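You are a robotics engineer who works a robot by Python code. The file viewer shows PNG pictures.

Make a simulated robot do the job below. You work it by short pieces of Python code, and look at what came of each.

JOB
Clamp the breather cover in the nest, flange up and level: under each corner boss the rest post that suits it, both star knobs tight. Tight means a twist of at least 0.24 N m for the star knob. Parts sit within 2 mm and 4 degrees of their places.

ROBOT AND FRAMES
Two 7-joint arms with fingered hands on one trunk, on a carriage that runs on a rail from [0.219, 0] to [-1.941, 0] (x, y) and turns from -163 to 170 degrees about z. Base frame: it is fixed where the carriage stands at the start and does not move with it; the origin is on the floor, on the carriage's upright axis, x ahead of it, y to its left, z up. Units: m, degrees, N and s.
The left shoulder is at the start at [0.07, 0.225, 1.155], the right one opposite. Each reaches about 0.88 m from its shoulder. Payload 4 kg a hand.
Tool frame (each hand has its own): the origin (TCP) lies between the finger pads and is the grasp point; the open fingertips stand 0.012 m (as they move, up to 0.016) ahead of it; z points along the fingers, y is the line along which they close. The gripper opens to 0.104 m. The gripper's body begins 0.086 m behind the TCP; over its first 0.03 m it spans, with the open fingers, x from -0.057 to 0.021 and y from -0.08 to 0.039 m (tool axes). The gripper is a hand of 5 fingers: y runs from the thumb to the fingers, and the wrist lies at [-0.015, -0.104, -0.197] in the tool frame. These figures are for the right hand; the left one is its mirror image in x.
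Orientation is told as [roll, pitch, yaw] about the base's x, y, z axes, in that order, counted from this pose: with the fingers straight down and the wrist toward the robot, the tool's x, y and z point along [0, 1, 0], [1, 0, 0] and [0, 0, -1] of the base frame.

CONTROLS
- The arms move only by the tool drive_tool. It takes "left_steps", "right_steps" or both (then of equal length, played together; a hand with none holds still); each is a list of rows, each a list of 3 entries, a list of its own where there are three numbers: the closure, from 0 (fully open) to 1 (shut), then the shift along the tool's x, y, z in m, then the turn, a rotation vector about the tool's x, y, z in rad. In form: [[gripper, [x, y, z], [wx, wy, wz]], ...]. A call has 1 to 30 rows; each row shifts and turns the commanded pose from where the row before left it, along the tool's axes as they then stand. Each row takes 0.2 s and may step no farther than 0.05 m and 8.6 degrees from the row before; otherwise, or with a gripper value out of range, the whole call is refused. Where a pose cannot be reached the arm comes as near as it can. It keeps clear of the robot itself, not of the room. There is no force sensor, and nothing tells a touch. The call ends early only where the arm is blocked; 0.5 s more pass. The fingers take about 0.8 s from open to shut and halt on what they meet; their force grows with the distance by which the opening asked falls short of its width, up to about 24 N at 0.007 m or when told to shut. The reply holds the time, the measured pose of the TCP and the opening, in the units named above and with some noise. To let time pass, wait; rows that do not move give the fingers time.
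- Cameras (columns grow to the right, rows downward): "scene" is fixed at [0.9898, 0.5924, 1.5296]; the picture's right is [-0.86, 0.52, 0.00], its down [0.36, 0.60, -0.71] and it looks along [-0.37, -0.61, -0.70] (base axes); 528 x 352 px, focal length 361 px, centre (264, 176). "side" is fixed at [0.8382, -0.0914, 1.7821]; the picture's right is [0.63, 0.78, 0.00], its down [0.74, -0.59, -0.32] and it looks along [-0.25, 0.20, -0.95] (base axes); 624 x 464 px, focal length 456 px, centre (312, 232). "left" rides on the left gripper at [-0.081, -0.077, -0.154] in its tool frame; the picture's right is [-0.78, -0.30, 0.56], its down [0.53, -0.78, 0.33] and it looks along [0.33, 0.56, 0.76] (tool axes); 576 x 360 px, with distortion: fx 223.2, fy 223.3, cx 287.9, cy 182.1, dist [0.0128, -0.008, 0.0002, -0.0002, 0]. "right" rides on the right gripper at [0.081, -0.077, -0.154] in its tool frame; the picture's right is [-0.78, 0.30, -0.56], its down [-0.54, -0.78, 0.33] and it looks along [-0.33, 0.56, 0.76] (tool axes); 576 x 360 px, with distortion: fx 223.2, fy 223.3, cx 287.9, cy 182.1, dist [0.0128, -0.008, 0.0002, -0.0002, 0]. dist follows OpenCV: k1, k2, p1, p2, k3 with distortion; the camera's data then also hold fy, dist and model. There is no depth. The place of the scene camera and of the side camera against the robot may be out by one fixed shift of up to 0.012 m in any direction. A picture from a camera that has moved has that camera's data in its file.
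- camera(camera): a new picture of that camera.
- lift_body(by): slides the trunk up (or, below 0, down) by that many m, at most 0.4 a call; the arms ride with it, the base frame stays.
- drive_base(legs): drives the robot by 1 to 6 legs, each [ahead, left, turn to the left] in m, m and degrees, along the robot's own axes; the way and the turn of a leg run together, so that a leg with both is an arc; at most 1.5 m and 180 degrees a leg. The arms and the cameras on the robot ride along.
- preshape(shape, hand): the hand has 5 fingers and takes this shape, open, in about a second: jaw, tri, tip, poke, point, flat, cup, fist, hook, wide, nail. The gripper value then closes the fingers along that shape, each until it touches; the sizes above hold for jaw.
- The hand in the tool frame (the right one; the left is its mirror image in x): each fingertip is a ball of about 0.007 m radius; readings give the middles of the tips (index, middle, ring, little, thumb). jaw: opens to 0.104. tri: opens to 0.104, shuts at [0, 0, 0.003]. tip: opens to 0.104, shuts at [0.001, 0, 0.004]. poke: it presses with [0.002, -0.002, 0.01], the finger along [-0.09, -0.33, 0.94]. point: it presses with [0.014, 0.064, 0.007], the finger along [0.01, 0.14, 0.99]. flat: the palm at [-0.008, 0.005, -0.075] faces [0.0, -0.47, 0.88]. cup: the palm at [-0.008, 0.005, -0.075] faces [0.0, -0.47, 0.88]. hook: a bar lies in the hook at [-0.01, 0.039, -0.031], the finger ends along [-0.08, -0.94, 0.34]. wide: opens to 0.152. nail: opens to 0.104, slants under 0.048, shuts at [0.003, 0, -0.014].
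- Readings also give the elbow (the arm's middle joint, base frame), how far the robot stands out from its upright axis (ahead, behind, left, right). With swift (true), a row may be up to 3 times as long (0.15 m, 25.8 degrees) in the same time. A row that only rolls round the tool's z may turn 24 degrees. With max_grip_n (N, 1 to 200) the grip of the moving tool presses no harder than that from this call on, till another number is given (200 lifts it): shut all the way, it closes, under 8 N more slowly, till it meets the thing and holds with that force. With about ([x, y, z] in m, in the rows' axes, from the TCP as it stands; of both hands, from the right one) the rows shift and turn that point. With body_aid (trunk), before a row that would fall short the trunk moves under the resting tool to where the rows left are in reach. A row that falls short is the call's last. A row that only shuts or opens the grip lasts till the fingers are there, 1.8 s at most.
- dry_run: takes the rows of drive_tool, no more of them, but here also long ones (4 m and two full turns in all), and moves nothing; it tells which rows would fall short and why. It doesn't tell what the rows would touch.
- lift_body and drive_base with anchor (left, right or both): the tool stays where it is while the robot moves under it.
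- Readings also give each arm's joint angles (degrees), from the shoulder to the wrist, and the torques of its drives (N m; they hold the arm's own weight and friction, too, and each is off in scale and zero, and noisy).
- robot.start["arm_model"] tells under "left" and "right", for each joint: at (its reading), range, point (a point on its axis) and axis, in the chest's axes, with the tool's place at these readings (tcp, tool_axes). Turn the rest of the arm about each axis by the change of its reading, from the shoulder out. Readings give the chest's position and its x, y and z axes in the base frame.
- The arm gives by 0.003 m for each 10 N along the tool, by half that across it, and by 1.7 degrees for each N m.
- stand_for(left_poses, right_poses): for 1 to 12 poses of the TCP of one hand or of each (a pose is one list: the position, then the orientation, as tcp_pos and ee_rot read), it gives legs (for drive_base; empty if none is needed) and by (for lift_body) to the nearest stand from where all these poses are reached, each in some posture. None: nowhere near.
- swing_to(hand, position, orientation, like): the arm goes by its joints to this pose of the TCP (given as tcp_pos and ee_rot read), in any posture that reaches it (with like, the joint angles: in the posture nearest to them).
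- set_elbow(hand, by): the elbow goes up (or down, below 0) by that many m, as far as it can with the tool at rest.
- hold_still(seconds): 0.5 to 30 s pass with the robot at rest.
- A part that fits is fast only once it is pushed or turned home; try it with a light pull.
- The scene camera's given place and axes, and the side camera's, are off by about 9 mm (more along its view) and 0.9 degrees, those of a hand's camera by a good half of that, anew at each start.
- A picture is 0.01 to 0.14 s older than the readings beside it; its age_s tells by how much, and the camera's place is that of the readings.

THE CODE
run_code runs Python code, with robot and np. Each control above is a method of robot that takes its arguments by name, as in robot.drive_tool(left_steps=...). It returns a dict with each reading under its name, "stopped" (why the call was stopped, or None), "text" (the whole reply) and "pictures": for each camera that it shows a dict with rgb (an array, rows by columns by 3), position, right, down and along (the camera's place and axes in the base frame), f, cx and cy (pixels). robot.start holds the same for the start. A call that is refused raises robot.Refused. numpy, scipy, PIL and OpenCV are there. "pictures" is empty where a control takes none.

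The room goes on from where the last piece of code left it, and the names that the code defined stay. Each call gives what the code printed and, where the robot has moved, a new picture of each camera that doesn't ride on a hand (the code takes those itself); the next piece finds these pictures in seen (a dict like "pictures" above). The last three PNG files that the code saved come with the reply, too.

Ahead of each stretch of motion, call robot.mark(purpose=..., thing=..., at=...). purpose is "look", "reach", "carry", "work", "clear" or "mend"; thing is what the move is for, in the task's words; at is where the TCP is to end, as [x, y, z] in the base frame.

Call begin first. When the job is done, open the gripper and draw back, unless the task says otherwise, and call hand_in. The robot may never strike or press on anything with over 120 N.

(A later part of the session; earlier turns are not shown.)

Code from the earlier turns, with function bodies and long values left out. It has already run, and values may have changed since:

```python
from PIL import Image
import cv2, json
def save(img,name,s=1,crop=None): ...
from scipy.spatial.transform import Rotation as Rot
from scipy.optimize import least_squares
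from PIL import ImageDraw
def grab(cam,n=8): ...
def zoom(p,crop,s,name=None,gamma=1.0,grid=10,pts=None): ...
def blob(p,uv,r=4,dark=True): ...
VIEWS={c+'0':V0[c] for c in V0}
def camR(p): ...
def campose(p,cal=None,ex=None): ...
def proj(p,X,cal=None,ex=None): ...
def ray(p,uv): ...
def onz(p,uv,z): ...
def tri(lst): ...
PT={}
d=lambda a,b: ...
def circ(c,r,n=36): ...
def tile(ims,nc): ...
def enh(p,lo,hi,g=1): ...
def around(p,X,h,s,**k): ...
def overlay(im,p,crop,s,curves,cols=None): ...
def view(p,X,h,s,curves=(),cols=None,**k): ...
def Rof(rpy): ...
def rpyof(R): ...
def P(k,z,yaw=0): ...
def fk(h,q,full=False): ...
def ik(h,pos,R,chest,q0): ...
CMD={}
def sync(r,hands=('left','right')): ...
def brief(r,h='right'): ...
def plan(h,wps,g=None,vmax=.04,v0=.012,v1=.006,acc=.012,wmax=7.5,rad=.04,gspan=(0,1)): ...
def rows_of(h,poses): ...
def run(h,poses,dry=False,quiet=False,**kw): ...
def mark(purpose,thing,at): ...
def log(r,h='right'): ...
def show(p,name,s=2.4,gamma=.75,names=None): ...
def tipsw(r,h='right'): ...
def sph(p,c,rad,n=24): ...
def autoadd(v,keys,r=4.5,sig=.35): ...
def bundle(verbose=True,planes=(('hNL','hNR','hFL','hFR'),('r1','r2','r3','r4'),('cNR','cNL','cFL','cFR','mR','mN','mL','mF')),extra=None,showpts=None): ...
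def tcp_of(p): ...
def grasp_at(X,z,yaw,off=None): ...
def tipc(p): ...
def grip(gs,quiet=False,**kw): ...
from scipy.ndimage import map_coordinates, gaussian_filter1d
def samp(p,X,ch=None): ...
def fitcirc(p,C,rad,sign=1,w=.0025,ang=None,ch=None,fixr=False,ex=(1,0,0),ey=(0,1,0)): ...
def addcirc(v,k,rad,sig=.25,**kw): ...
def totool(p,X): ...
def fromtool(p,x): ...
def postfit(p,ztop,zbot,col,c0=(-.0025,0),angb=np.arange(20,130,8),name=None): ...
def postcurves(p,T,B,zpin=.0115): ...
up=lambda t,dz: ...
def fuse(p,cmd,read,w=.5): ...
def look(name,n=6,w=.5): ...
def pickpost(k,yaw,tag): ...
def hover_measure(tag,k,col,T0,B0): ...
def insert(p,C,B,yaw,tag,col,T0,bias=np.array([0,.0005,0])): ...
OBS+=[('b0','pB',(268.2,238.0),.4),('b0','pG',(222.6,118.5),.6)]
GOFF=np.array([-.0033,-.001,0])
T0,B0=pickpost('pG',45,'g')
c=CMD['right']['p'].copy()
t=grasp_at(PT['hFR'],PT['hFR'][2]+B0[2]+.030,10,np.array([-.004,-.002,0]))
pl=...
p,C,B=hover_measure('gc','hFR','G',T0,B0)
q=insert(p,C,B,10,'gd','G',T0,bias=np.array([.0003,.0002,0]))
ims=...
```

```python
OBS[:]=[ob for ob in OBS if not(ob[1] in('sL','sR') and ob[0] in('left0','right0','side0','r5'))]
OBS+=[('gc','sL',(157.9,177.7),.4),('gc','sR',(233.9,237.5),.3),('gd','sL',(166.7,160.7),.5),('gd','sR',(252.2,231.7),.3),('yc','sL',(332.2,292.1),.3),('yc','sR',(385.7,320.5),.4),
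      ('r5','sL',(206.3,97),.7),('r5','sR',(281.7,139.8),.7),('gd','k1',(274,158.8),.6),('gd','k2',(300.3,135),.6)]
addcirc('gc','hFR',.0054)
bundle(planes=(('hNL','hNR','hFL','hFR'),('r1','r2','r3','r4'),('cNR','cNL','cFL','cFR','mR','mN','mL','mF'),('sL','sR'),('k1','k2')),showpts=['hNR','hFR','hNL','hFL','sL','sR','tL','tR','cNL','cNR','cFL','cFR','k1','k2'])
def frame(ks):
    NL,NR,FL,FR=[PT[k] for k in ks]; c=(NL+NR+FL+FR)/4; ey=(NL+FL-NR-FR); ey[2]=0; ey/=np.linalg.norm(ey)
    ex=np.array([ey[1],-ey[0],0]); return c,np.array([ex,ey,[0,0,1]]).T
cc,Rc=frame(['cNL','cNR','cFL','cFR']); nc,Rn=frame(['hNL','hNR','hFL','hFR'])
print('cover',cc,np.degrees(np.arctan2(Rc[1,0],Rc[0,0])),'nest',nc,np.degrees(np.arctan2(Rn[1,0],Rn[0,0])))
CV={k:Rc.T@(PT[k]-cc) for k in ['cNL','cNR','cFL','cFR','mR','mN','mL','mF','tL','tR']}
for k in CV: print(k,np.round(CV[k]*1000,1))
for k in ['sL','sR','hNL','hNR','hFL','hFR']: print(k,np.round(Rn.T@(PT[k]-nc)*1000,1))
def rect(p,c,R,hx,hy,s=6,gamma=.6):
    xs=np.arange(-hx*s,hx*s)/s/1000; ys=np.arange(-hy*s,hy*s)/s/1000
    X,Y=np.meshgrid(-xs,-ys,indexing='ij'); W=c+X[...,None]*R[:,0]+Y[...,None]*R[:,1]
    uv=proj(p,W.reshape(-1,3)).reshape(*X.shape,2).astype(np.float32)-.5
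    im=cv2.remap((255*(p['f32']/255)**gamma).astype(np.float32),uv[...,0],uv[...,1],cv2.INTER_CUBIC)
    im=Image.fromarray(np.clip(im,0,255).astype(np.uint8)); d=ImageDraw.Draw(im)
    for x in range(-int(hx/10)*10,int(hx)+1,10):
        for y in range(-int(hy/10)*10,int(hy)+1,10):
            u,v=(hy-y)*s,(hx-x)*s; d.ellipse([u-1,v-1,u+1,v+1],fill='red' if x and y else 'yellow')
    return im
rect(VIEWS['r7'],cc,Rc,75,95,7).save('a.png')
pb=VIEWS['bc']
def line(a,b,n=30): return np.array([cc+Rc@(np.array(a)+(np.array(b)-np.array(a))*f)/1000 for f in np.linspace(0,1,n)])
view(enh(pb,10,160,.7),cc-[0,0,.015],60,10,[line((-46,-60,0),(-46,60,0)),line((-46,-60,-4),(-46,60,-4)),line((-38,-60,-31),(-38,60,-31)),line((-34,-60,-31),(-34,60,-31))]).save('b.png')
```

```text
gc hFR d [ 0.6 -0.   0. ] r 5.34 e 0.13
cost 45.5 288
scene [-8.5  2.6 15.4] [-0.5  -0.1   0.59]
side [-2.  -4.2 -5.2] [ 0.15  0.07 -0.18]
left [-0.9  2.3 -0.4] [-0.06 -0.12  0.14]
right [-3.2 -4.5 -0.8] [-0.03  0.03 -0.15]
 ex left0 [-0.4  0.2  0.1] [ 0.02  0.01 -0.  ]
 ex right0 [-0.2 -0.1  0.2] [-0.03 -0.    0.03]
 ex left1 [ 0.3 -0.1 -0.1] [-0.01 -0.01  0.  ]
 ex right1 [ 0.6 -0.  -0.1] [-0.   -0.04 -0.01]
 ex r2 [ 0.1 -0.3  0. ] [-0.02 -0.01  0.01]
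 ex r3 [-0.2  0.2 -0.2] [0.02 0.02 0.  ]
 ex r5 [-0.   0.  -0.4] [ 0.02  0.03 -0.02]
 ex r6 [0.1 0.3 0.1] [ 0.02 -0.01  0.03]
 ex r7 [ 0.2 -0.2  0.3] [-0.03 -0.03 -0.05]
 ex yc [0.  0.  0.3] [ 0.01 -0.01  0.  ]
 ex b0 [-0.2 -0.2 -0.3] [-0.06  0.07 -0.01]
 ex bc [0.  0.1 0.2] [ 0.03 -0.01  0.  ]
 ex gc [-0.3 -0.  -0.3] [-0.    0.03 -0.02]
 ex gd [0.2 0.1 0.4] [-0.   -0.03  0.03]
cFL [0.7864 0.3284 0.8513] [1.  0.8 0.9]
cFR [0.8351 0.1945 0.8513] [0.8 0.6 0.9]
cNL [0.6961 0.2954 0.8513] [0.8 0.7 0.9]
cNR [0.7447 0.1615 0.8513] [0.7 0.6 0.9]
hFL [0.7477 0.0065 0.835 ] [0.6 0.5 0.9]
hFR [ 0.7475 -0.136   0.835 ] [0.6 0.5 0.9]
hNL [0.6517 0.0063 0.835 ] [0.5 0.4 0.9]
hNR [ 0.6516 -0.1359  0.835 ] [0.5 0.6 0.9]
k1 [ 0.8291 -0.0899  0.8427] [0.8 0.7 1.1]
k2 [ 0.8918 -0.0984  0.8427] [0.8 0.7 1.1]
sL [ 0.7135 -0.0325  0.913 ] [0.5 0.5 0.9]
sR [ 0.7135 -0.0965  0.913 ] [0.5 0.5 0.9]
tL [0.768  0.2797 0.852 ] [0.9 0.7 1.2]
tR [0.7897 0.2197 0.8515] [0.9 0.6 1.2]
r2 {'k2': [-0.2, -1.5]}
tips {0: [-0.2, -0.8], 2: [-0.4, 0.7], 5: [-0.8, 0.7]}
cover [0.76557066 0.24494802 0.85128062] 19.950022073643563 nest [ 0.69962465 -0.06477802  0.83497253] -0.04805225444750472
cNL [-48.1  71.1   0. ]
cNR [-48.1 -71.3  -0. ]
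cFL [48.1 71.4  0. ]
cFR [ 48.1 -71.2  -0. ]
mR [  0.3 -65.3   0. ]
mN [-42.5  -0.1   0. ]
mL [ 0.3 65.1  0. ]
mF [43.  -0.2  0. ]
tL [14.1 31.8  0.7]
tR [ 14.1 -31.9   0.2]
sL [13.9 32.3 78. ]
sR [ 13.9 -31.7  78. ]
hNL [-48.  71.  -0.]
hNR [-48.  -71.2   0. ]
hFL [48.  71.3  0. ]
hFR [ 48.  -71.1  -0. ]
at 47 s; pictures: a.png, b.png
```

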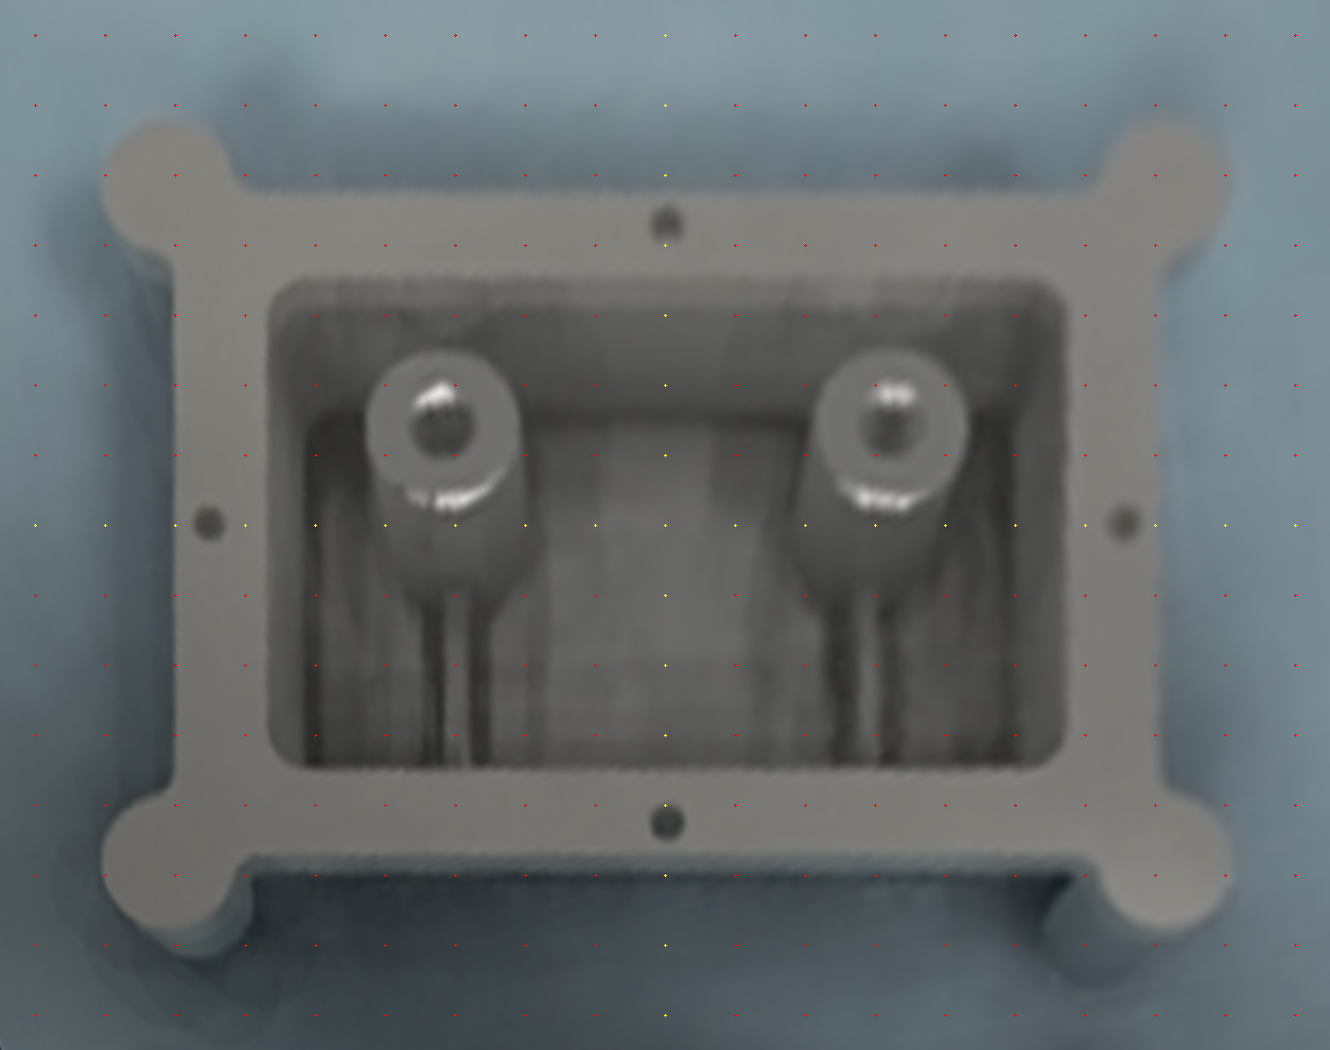

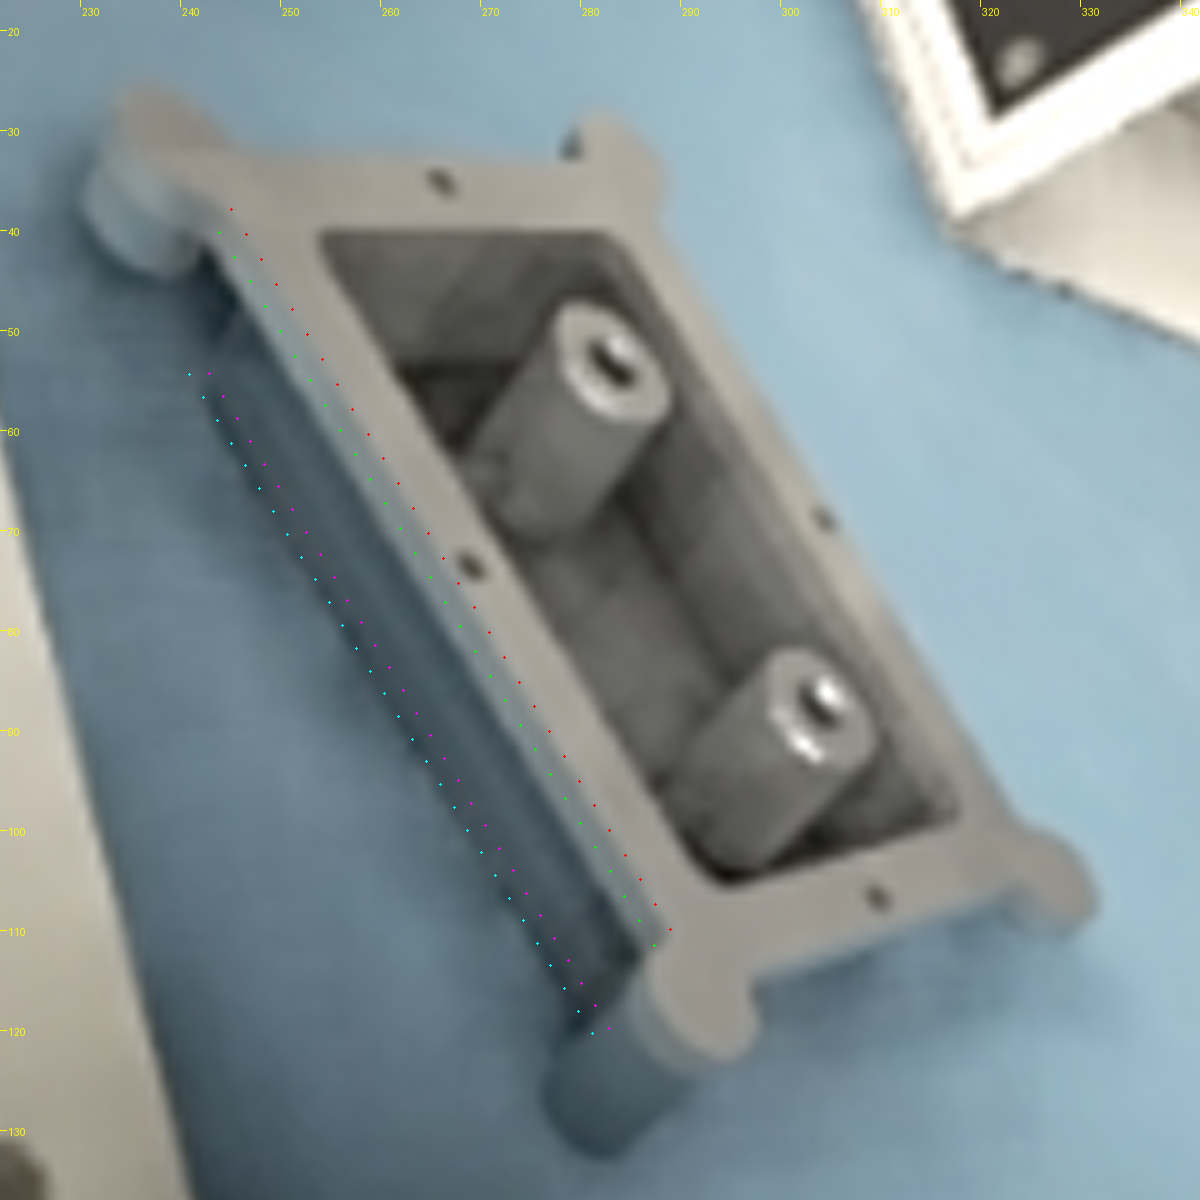

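```python
c=CMD['right']['p'].copy()
mark('clear','green rest post',up(c,.05))
yawc=np.degrees(np.arctan2(Rc[1,0],Rc[0,0]))
tc=grasp_at(cc,.845,yawc,np.array([-.004,0,0]))
grip([.66],quiet=True)
pl=plan('right',[([c[0],c[1],.95],None),([.757,.07,.95],[0,0,15]),([tc[0],tc[1]-.015,.905],[0,0,yawc]),(up(tc,.04),None)],g=0.0,gspan=(.25,.85),vmax=.045,v0=.01,rad=.035)
mark('reach','breather cover',tc)
r=run('right',pl)
p=look('c0'); show(p,'a.png',names=list(CV)+['r1','r2','r3','r4'])
for f in r['right_fingertips']: print(np.round(Rc.T@(fromtool(p,f)-cc)*1000,1))
```

```text
t 51.2 stopped None tcp [0.765, 0.2492, 0.8856] [-0.2, 0.0, 19.8] gap 0.098 cmd [0.7642 0.2487 0.885 ] [ 0.  0. 20.]
 q [80.5, -17.5, -89.7, 56.4, -131.3, 67.4, -118.6] tq [24.65, -1.83, 5.64, 1.97, -0.82, -0.57, -0.16] elbow [0.5623, -0.1049, 1.1005] chest [0.1813, 0.0007, 1.1523]
 tips [[0.0061, 0.0571, 0.0031], [-0.011, 0.0591, 0.0035], [-0.0287, 0.061, -0.0001], [-0.0425, 0.054, -0.0178], [0.0003, -0.0606, 0.0025]]
c0 tcp [0.7643 0.2492 0.8853] [ 0.03  0.06 19.87] cam-cmd [-0.4  1.4  0.5] read-cmd [0.8 0.5 0.6]
[57.4 10.4 30.8]
[59.3 -6.7 30.4]
[ 61.2 -24.4  34. ]
[ 54.2 -38.2  51.7]
[-60.3   4.8  31.6]
at 51 s; pictures: scene, side, a.png
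```

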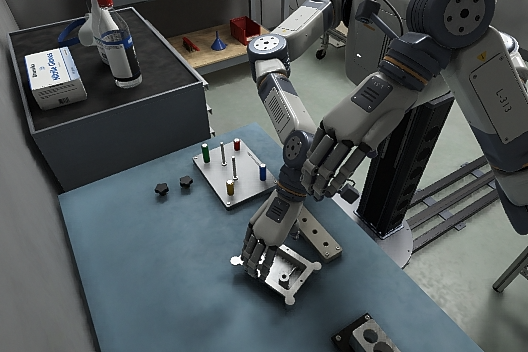

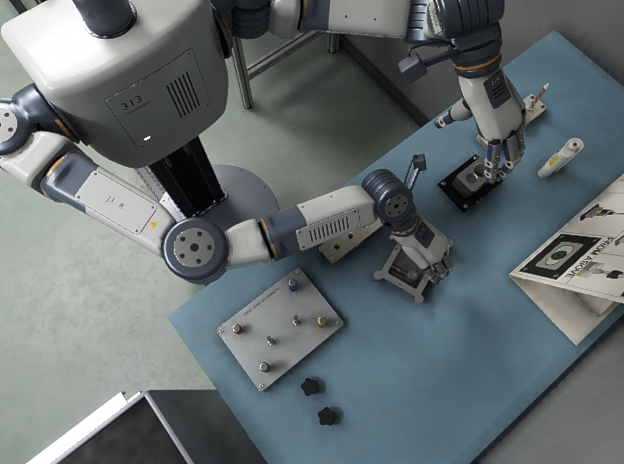

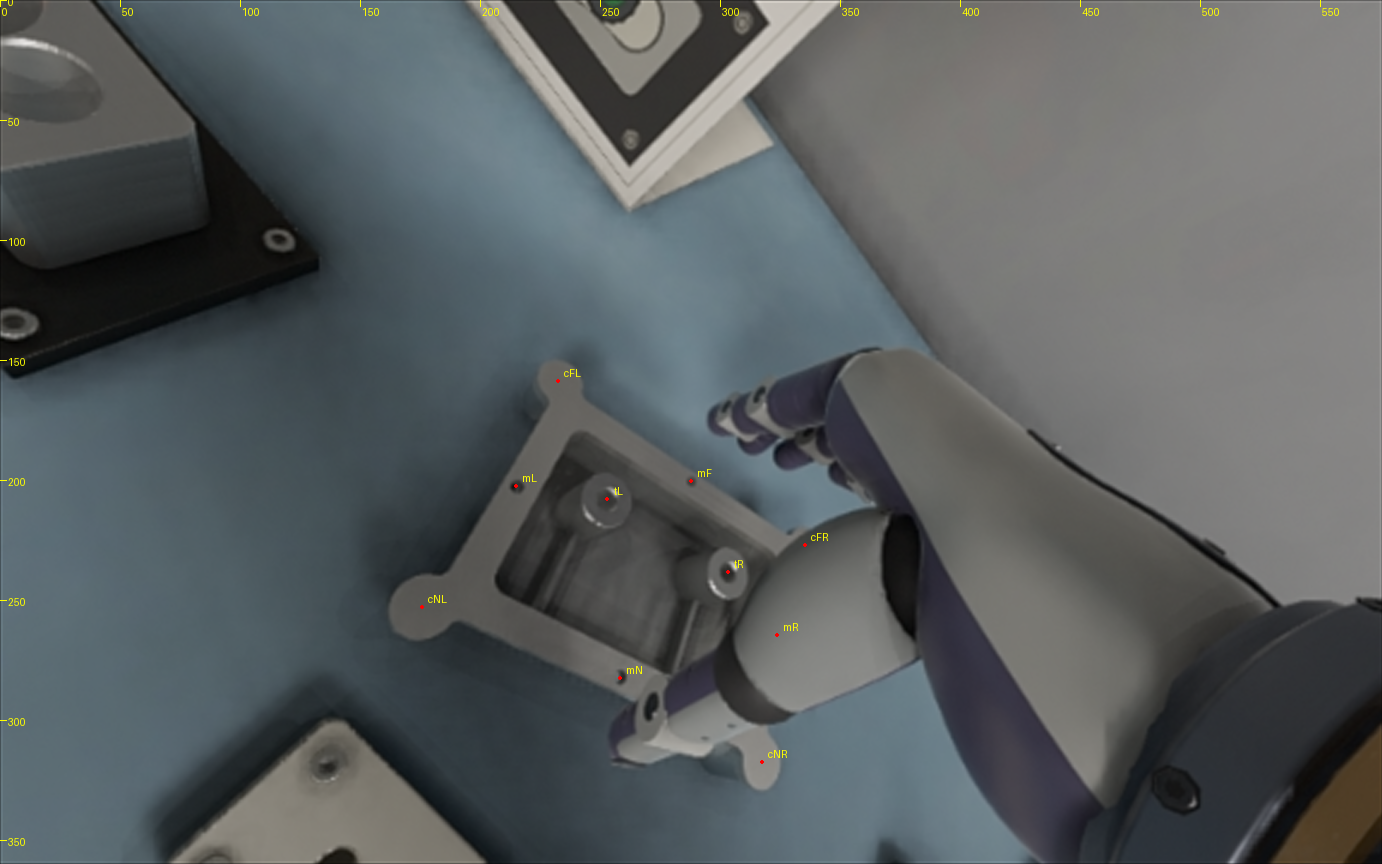

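```python
for k in ['mL','mN','mF']: addcirc('c0',k,.0023,.25,w=.002)
t=tc+Rc@np.array([.0005,0,0])
r=run('right',plan('right',[(t,[0,0,yawc])],vmax=.014,v0=.008,v1=.004,acc=.005))
p=look('c1')
for f in r['right_fingertips']: print(np.round(Rc.T@(fromtool(p,f)-cc)*1000,1))
for k in ['mL','mN','mF']: addcirc('c1',k,.0023,.25,w=.002)
def covercurves(c,R):
    out=[]
    for k,rr_ in (('cNL',.0095),('cNR',.0095),('cFL',.0095),('cFR',.0095),('mL',.0023),('mN',.0023),('mF',.0023),('mR',.0023),('tL',.011),('tR',.011)):
        th=np.linspace(0,2*np.pi,20,endpoint=False); x=np.array([CV[k][0],CV[k][1],0])+rr_*np.stack([np.cos(th),np.sin(th),0*th],1); out.append(c+x@R.T)
    return out
crop=(140,120,380,340); overlay(zoom(p,crop,5.5,None,.6,grid=20),p,crop,5.5,covercurves(cc,Rc),['red']).save('a.png')
```

```text
c0 mL d [ 0.4 -0.6  0. ] r 2.44 e 0.05
c0 mN d [ 0.8 -0.7  0. ] r 1.81 e 0.5
c0 mF d [-0.1 -0.4  0. ] r 2.33 e 0.14
t 52.7 stopped None tcp [0.7648, 0.2485, 0.8451] [-0.1, -0.1, 19.8] gap 0.098 cmd [0.7647 0.2489 0.845 ] [ 0.  0. 20.]
 q [77.0, -18.2, -92.7, 54.0, -133.5, 63.7, -117.3] tq [24.45, -2.28, 5.32, 2.72, -0.59, -0.38, -0.25] elbow [0.5608, -0.0959, 1.0809] chest [0.1811, 0.0005, 1.1524]
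 tips [[0.0061, 0.0571, 0.0031], [-0.011, 0.0591, 0.0035], [-0.0287, 0.061, -0.0001], [-0.0425, 0.054, -0.0178], [0.0003, -0.0606, 0.0025]]
c1 tcp [0.7644 0.2492 0.845 ] [-2.000e-02 -1.200e-01  2.002e+01] cam-cmd [-1.5  1.9  0.1] read-cmd [ 0.1 -0.4  0.1]
[57.4 10.6 -9.2]
[59.5 -6.5 -9.6]
[ 61.4 -24.2  -6. ]
[ 54.3 -38.   11.7]
[-60.3   4.6  -8.9]
c1 mL d [-0.2 -0.9  0. ] r 2.48 e 0.04
c1 mN d [1.5 0.1 0. ] r 2.21 e 0.37
c1 mF d [-0.4 -0.7  0. ] r 2.25 e 0.27
at 53 s; pictures: scene, side, a.png
```

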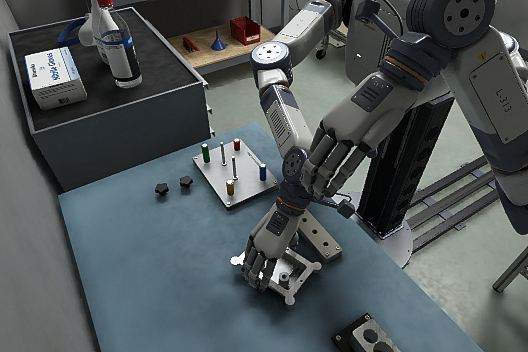

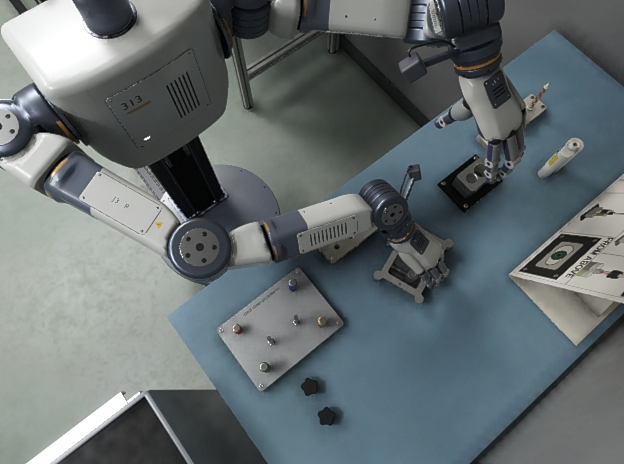

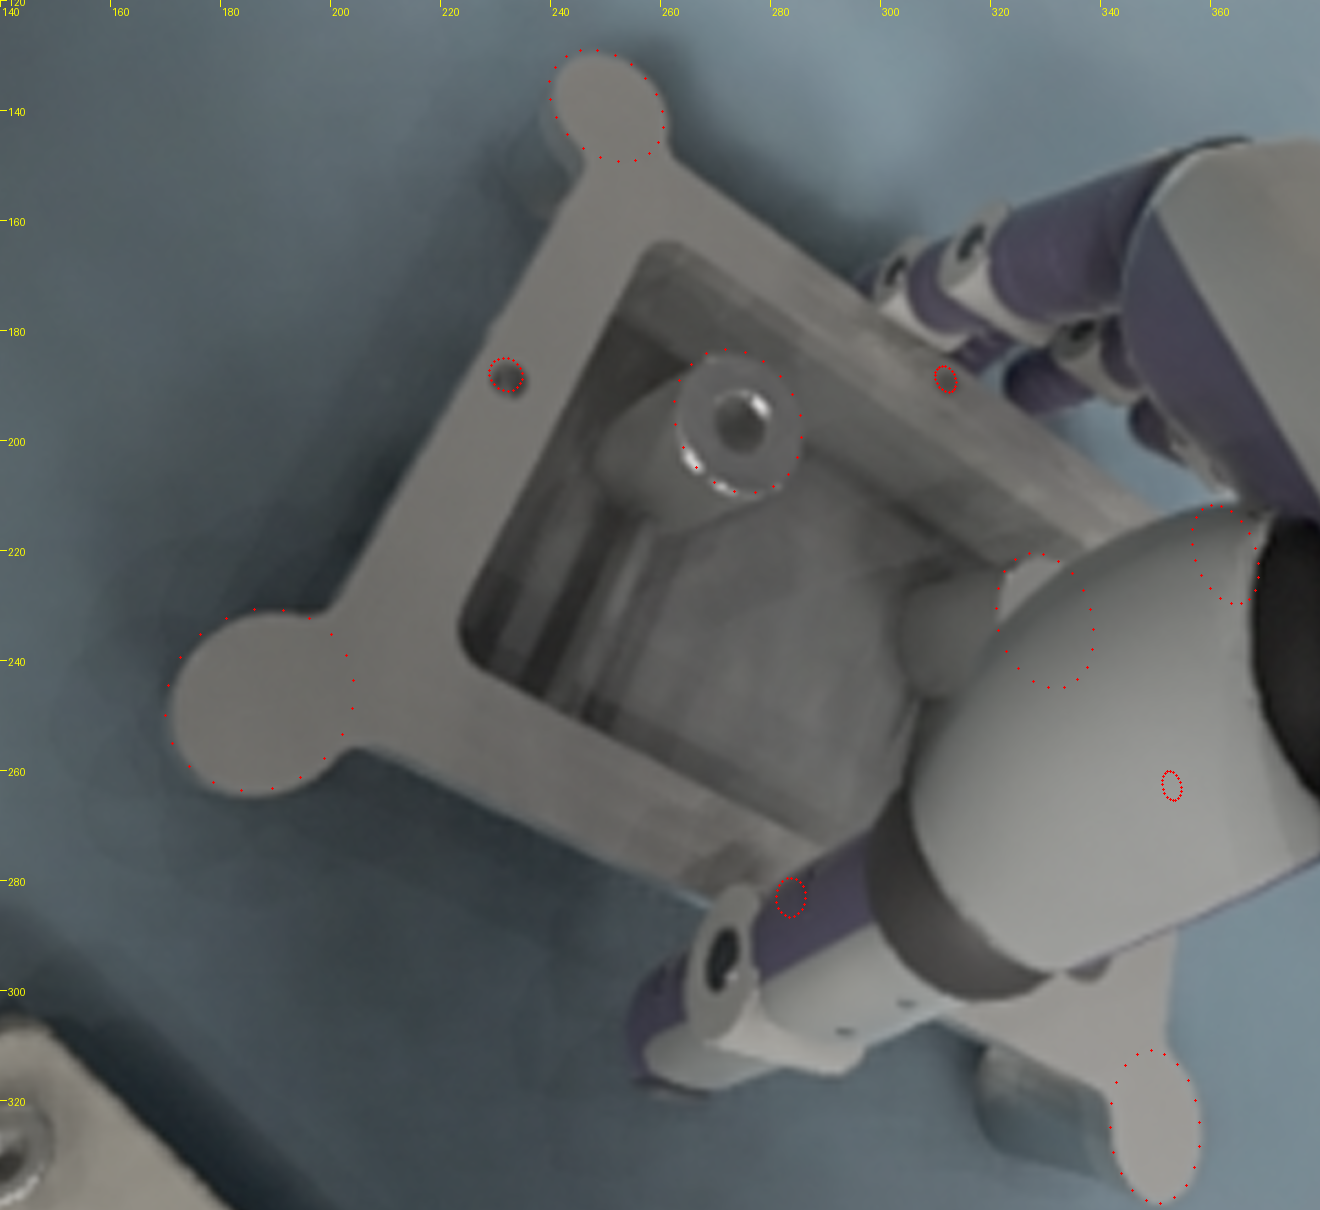

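```python
OBS[:]=[ob for ob in OBS if not(ob[0] in('c0','c1') and ob[1]=='mN')]
def cover_edges():
    E=[]
    def arc(k,r,a0,a1,st=12):
        for a in np.radians(np.arange(a0,a1,st)):
            n=np.array([np.cos(a),np.sin(a),0]); E.append((np.array([*NOM[k],0])/1000+r*n,n,k))
    arc('cNL',.0096,30,250); arc('cFL',.0096,-70,110); arc('cNR',.0096,180,350)
    arc('mL',.0024,0,360,30); arc('mF',.0024,0,360,30); arc('tL',.011,-150,100,15)
    for y in np.arange(15,58,4): E.append((np.array([.0475,y/1000,0]),np.array([1.,0,0]),'F'))
    for x in np.arange(-34,36,5): E.append((np.array([x/1000,.0703,0]),np.array([0,1.,0]),'L')); 
    for x in np.arange(-26,28,5): E.append((np.array([x/1000,.057,0]),np.array([0,1.,0]),'Li'))
    for y in np.arange(18,50,4): E.append((np.array([-.035,y/1000,0]),np.array([1.,0,0]),'Ni'))
    for y in np.arange(26,58,4): E.append((np.array([-.0475,y/1000,0]),np.array([1.,0,0]),'N'))
    return E
NOM=dict(cNL=(-48,71.2),cNR=(-48,-71.2),cFL=(48,71.2),cFR=(48,-71.2),mL=(0.2,65.2),mF=(42.8,0),mN=(-42.8,0),mR=(0.2,-65.2),tL=(14,32),tR=(14,-32))
EDG=cover_edges()
def fitcover(p,c,R,E=None,w=.0025,iters=4,free=(0,1,2,3,4,5)):
    E=EDG if E is None else E
    X=np.array([e[0] for e in E]);N=np.array([e[1] for e in E]); free=list(free)
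    for it in range(iters):
        ww_=w if it<2 else .0013
        UV=[];keep=[]
        for i,(x,n,k) in enumerate(E):
            ss=np.linspace(-ww_,ww_,31); W=c+(x+np.outer(ss,n))@R.T
            g=np.stack([np.gradient(gaussian_filter1d(samp(p,W,ch),1.5)) for ch in np.eye(3)]); gr=np.linalg.norm(g,axis=0)
            j=np.argmax(gr)
            if j in(0,30) or gr[j]<.5*ww_/.0025: continue
            wt=np.clip(gr-.6*gr[j],0,None)*(abs(np.arange(31)-j)<8); s=(wt*ss).sum()/wt.sum()
            UV.append(ray(p,proj(p,c+R@(x+s*n))[0])[1]); keep.append(i)
        D=np.array(UV); o_=campose(p)[1]
        def f(z):
            x=np.zeros(6);x[free]=z
            R2=R@Rot.from_rotvec(x[3:]).as_matrix(); c2=c+R@x[:3]
            dl=D@R2; ol=R2.T@(o_-c2); Y=ol+dl*(-ol[2]/dl[:,2])[:,None]
            return ((Y-X[keep])*N[keep]).sum(1)*1000
        s=least_squares(f,np.zeros(len(free)),loss='soft_l1',f_scale=.12,x_scale=.001); x=np.zeros(6);x[free]=s.x
        c=c+R@x[:3]; R=R@Rot.from_rotvec(x[3:]).as_matrix()
    return c,R,len(keep),np.median(abs(s.fun))
def rep(c,R): return (np.round(c,4),np.round(Rot.from_matrix(R).as_euler('xyz',degrees=True),2))
for v in ('c1',):
    c_,R_,n_,e_=fitcover(VIEWS[v],cc,Rc); print(v,rep(c_,R_),n_,len(EDG),e_)
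r=grip([.2,.2],max_grip_n=24)
p=look('c2'); c_,R_,n_,e_=fitcover(p,cc,Rc); print(rep(c_,R_),n_,e_)
overlay(zoom(p,crop,5.5,None,.6,grid=20),p,crop,5.5,[c_+np.array([e[0] for e in EDG])@R_.T],['red']).save('a.png')
```

```text
c1 (array([0.7657, 0.2441, 0.851 ]), array([ 0.12, -0.03, 20.05])) 142 142 0.09500736158978007
t 53.7 stopped None tcp [0.7625, 0.2492, 0.8462] [0.0, -0.1, 19.9] gap 0.0937 cmd [0.7647 0.2489 0.845 ] [ 0.  0. 20.]
 q [77.0, -18.1, -92.7, 54.2, -133.5, 63.7, -117.3] tq [23.99, -1.76, 5.34, 1.71, -0.97, -0.54, -0.18] elbow [0.5586, -0.0969, 1.0802] chest [0.1809, 0.0005, 1.1524]
 tips [[0.0062, 0.0568, 0.0043], [-0.0114, 0.0518, 0.0046], [-0.028, 0.0535, 0.0], [-0.042, 0.0488, -0.015], [0.0, -0.0499, 0.0037]]
c2 tcp [0.7637 0.2494 0.8455] [ 0.14 -0.18 20.07] cam-cmd [-1.8  1.9  0.7] read-cmd [-2.2  0.3  1.2]
(array([0.7676, 0.2448, 0.8505]), array([ 1.000e-02, -2.500e-01,  1.945e+01])) 142 0.09348251010275137
at 54 s; pictures: scene, side, a.png
```

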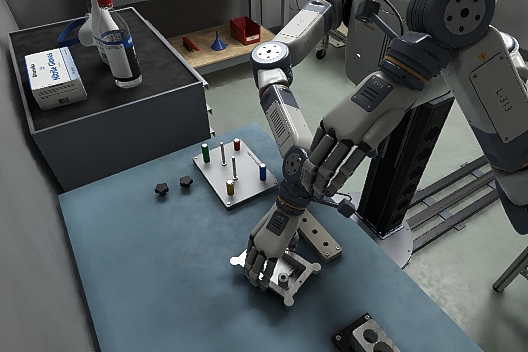

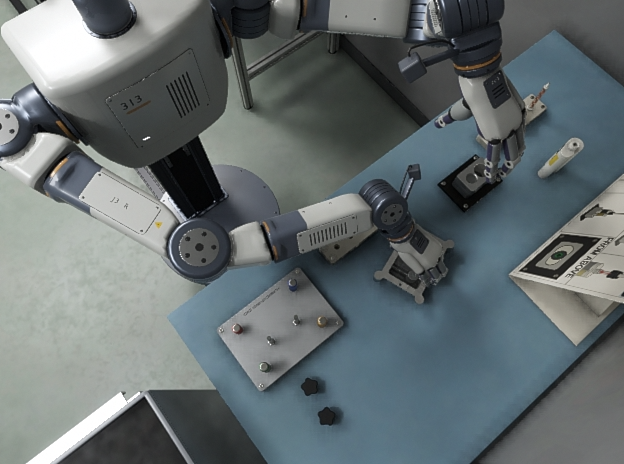

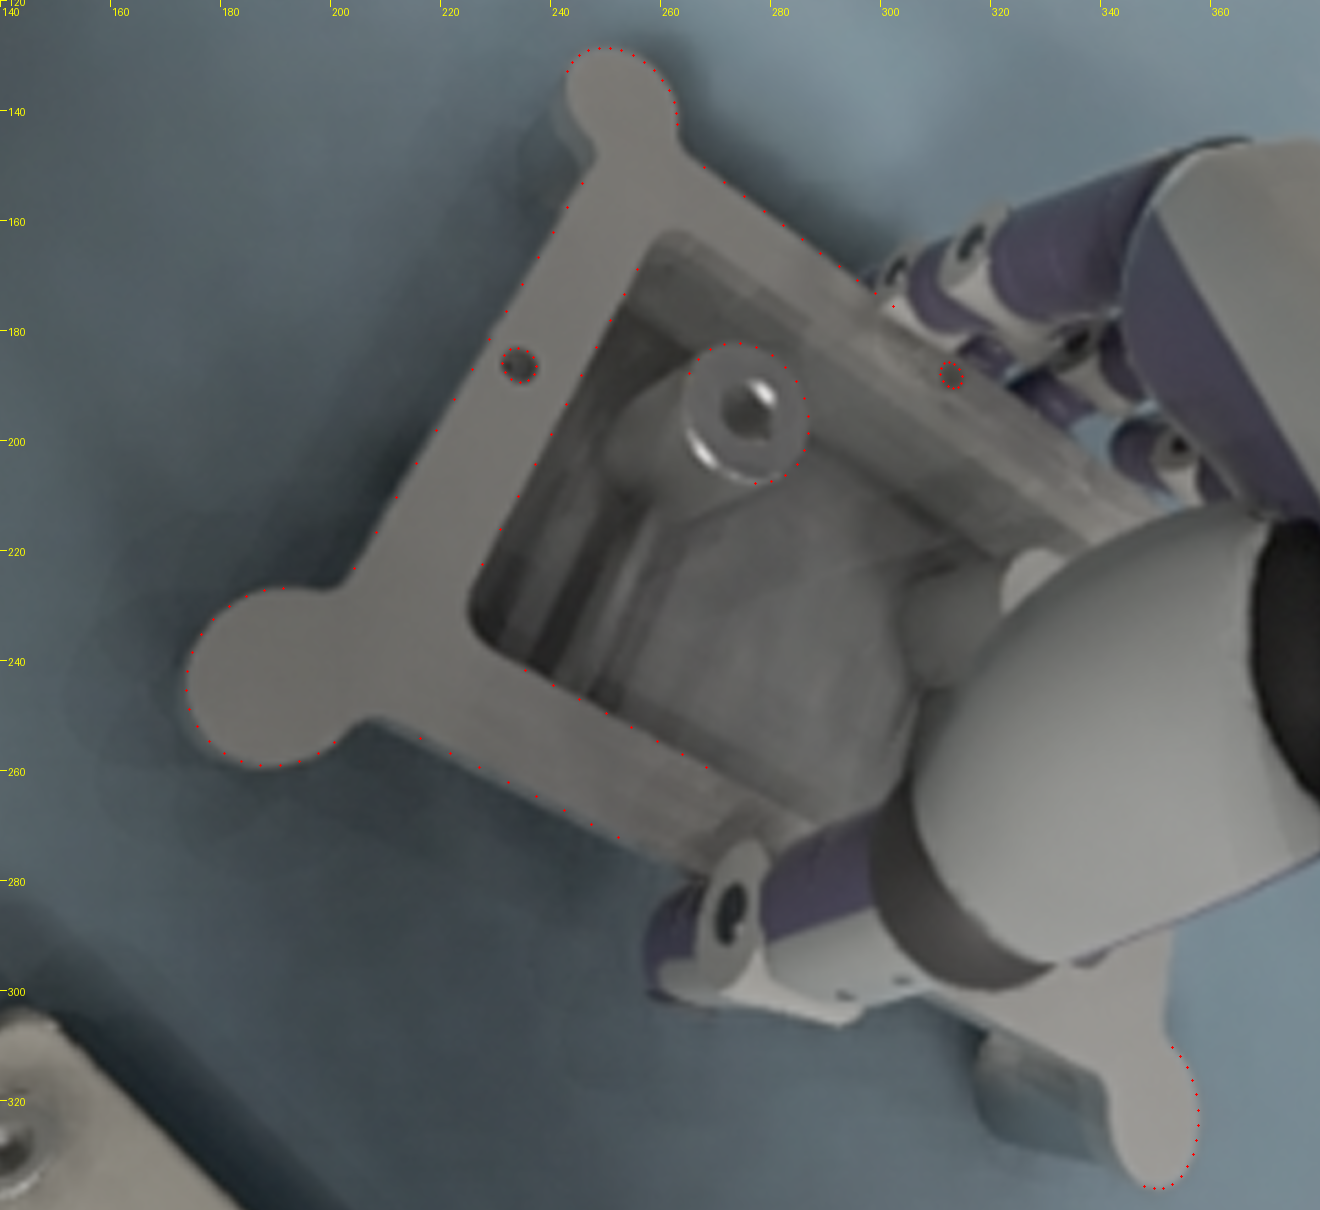

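```python
def inhand(p,c,R): return totool(p,c),p['Rt'].T@R
HC,HR=inhand(p,c_,R_); print(np.round(HC,4))
c=CMD['right']['p'].copy()
mark('carry','breather cover',[.697,-.06,.893])
r=run('right',plan('right',[(up(c,.022),None),([c[0]-.004,c[1]-.018,.885],None)],vmax=.014,v0=.006,v1=.008,acc=.005,rad=.012))
p=look('c3'); c_,R_,n_,e_=fitcover(p,fromtool(p,HC),p['Rt']@HR,w=.004); print(rep(c_,R_),n_,e_); print(np.round(inhand(p,c_,R_)[0],4))
overlay(zoom(p,crop,5.5,None,.6,grid=20),p,crop,5.5,[c_+np.array([e[0] for e in EDG])@R_.T],['red']).save('a.png')
```

```text
[-0.0057  0.0021 -0.0051]
t 55.1 stopped None tcp [0.7605, 0.2313, 0.8872] [0.0, -0.1, 19.9] gap 0.0921 cmd [0.7607 0.2309 0.885 ] [ 0.  0. 20.]
 q [81.1, -13.4, -90.7, 62.7, -131.2, 68.2, -116.2] tq [27.79, -1.91, 7.49, 1.52, -1.0, -0.6, -0.29] elbow [0.5687, -0.1257, 1.1029] chest [0.1815, 0.0007, 1.1524]
 tips [[0.0062, 0.0568, 0.0043], [-0.0114, 0.0518, 0.0046], [-0.028, 0.0535, 0.0], [-0.042, 0.0488, -0.015], [0.0, -0.0499, 0.0037]]
c3 tcp [0.7606 0.2311 0.8857] [ 0.04 -0.03 19.96] cam-cmd [-0.   0.4  0.4] read-cmd [-0.2  0.4  2.2]
(array([0.7645, 0.2267, 0.8907]), array([-1.38,  0.12, 19.21])) 140 0.1309325768327776
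[-0.0054  0.0022 -0.005 ]
at 55 s; pictures: scene, side, a.png
```

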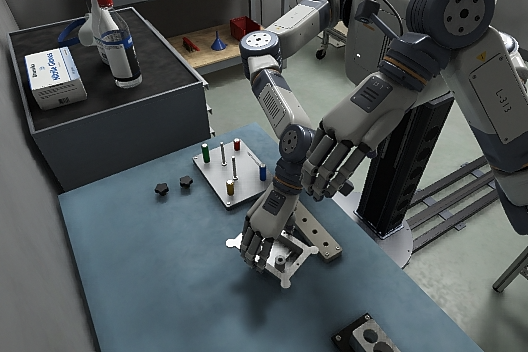

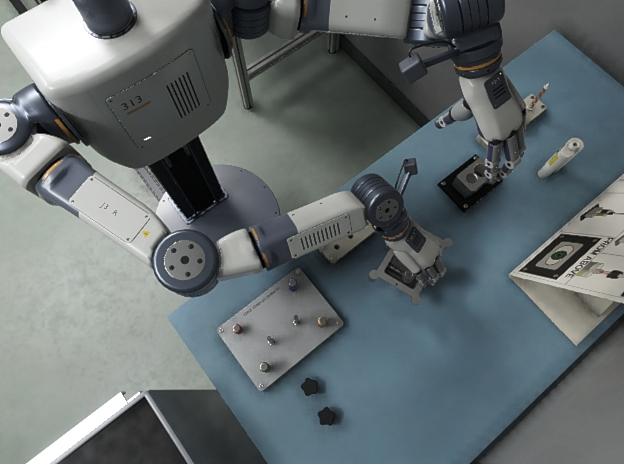

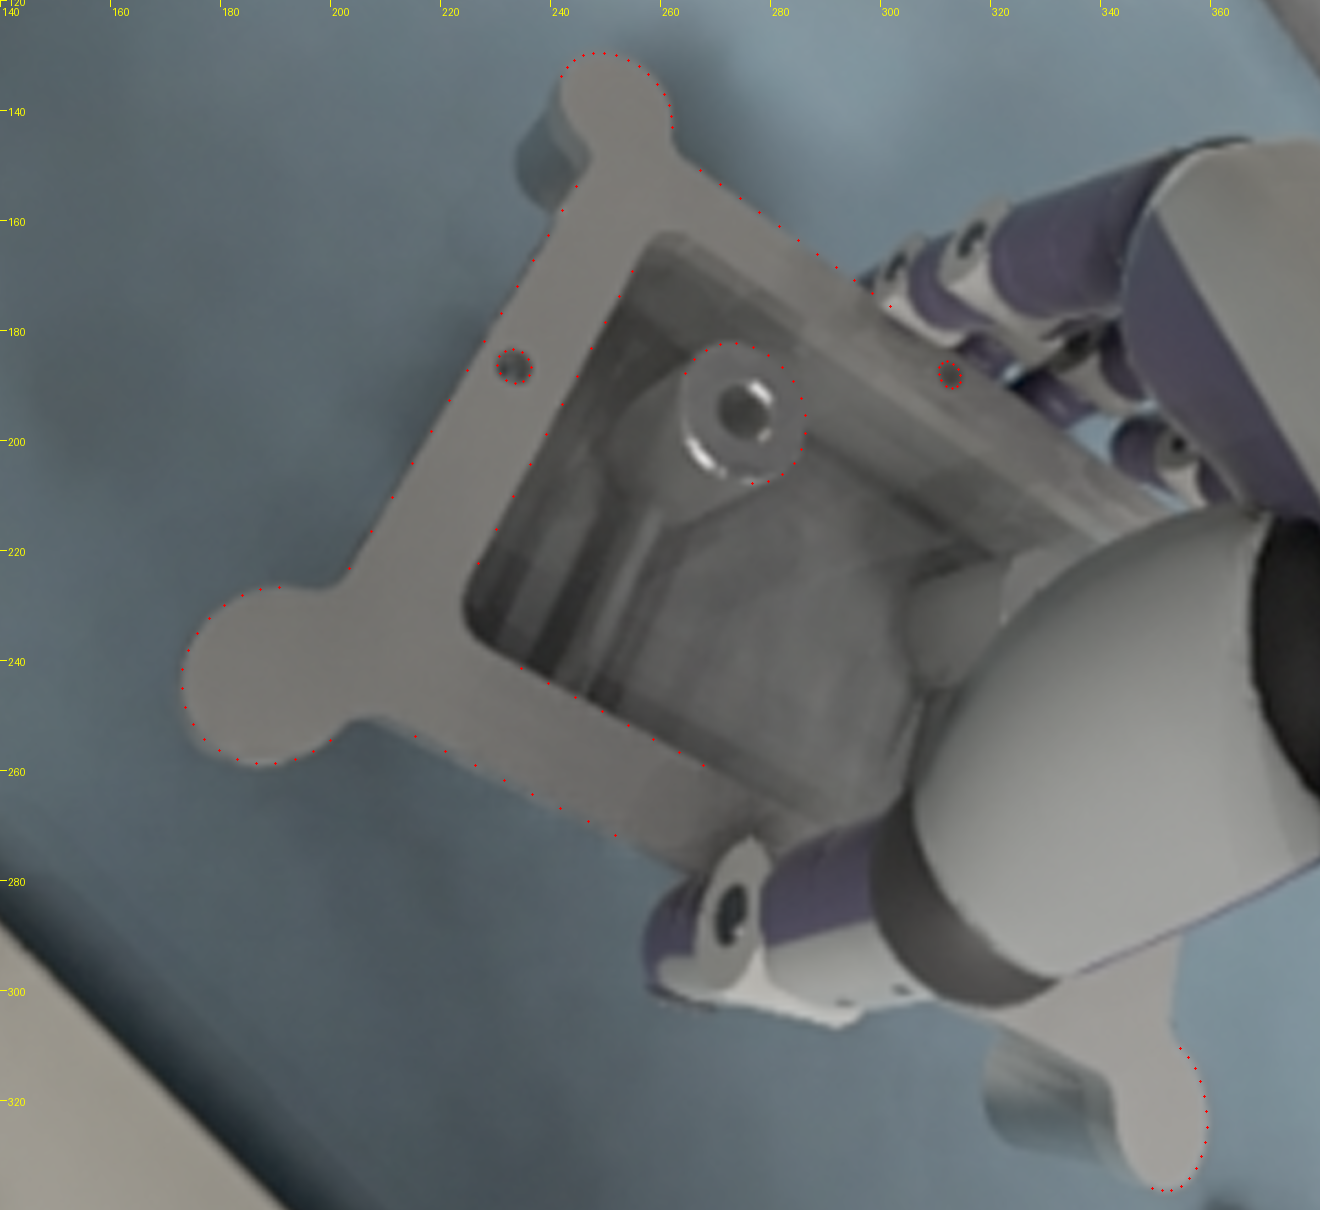

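```python
view(enh(p,10,160,.7),c_+R_@np.array([.048,.071,-.01]),26,14,[c_+(circ([.048,.0712,-z],.0095-z*.02,30))@R_.T for z in (0,.004,.013,.022,.031)],grid=5).save('c.png')
HC,HR=inhand(p,c_,R_)
def tool_for(cw,Rw):
    Rt=Rw@HR.T; return cw-Rt@HC,Rt
ct=nc.copy(); ct[2]=.958
t,Rt=tool_for(ct,Rn); print(t,rpyof(Rt))
pl=plan('right',[([.738,.11,.958],[.5,0,12]),([.712,0,.965],[1,0,4]),(t,Rt)],vmax=.035,v0=.01,v1=.005,acc=.008,rad=.04)
print(np.round([q[0] for q in pl],3))
r=run('right',pl)
p=look('c4'); c_,R_,n_,e_=fitcover(p,fromtool(p,HC),p['Rt']@HR,w=.003); print(rep(c_,R_),n_,e_); print(np.round(inhand(p,c_,R_)[0],4))
HT=dict(NL=.050,NR=.032,FL=.041,FR=.059)
def nestcurves(): return [circ(PT['h'+k]+[0,0,HT[k]],.0065,20) for k in HT]+[circ(PT['h'+k],.0085,20) for k in HT]+[circ(PT[k],.0033,12) for k in('sL','sR')]
crop2=(100,100,400,360)
im=zoom(p,crop2,4.5,None,.6,grid=20); overlay(im,p,crop2,4.5,[c_+np.array([e[0] for e in EDG])@R_.T],['red']); overlay(im,p,crop2,4.5,nestcurves(),['lime']).save('a.png')
```

```text
[ 0.69739489 -0.05927222  0.95310613] [ 1.42109313 -0.17524466  0.69265895]
[[ 0.759  0.223  0.89 ]
 [ 0.756  0.208  0.899]
 [ 0.752  0.187  0.911]
 [ 0.747  0.16   0.928]
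 [ 0.742  0.131  0.945]
 [ 0.735  0.1    0.956]
 [ 0.728  0.068  0.961]
 [ 0.72   0.036  0.963]
 [ 0.713  0.003  0.963]
 [ 0.706 -0.024  0.96 ]
 [ 0.701 -0.043  0.956]
 [ 0.699 -0.055  0.954]
 [ 0.697 -0.059  0.953]]
t 58.1 stopped None tcp [0.6982, -0.0615, 0.9533] [1.6, -0.4, 0.8] gap 0.0933 cmd [ 0.6974 -0.0593  0.9531] [ 1.4 -0.2  0.7]
 q [84.3, 34.0, -84.4, 119.1, -130.0, 88.7, -96.4] tq [24.73, 0.09, 8.32, 0.82, -1.24, -0.24, -0.26] elbow [0.5423, -0.3981, 1.1242] chest [0.1816, -0.0007, 1.1527]
 tips [[0.0054, 0.0543, 0.0036], [-0.0114, 0.0518, 0.0046], [-0.0281, 0.0541, -0.0002], [-0.0423, 0.0501, -0.0162], [0.0, -0.0499, 0.0037]]
c4 tcp [ 0.6975 -0.0596  0.953 ] [ 1.57 -0.35  0.71] cam-cmd [-0.4  1.1 -0.5] read-cmd [ 0.8 -2.2  0.2]
(array([ 0.6995, -0.0654,  0.9577]), array([-1.04,  0.19,  0.49])) 140 0.14424486227419045
[-0.0056  0.0019 -0.0048]
at 58 s; pictures: scene, side, c.png, a.png
```

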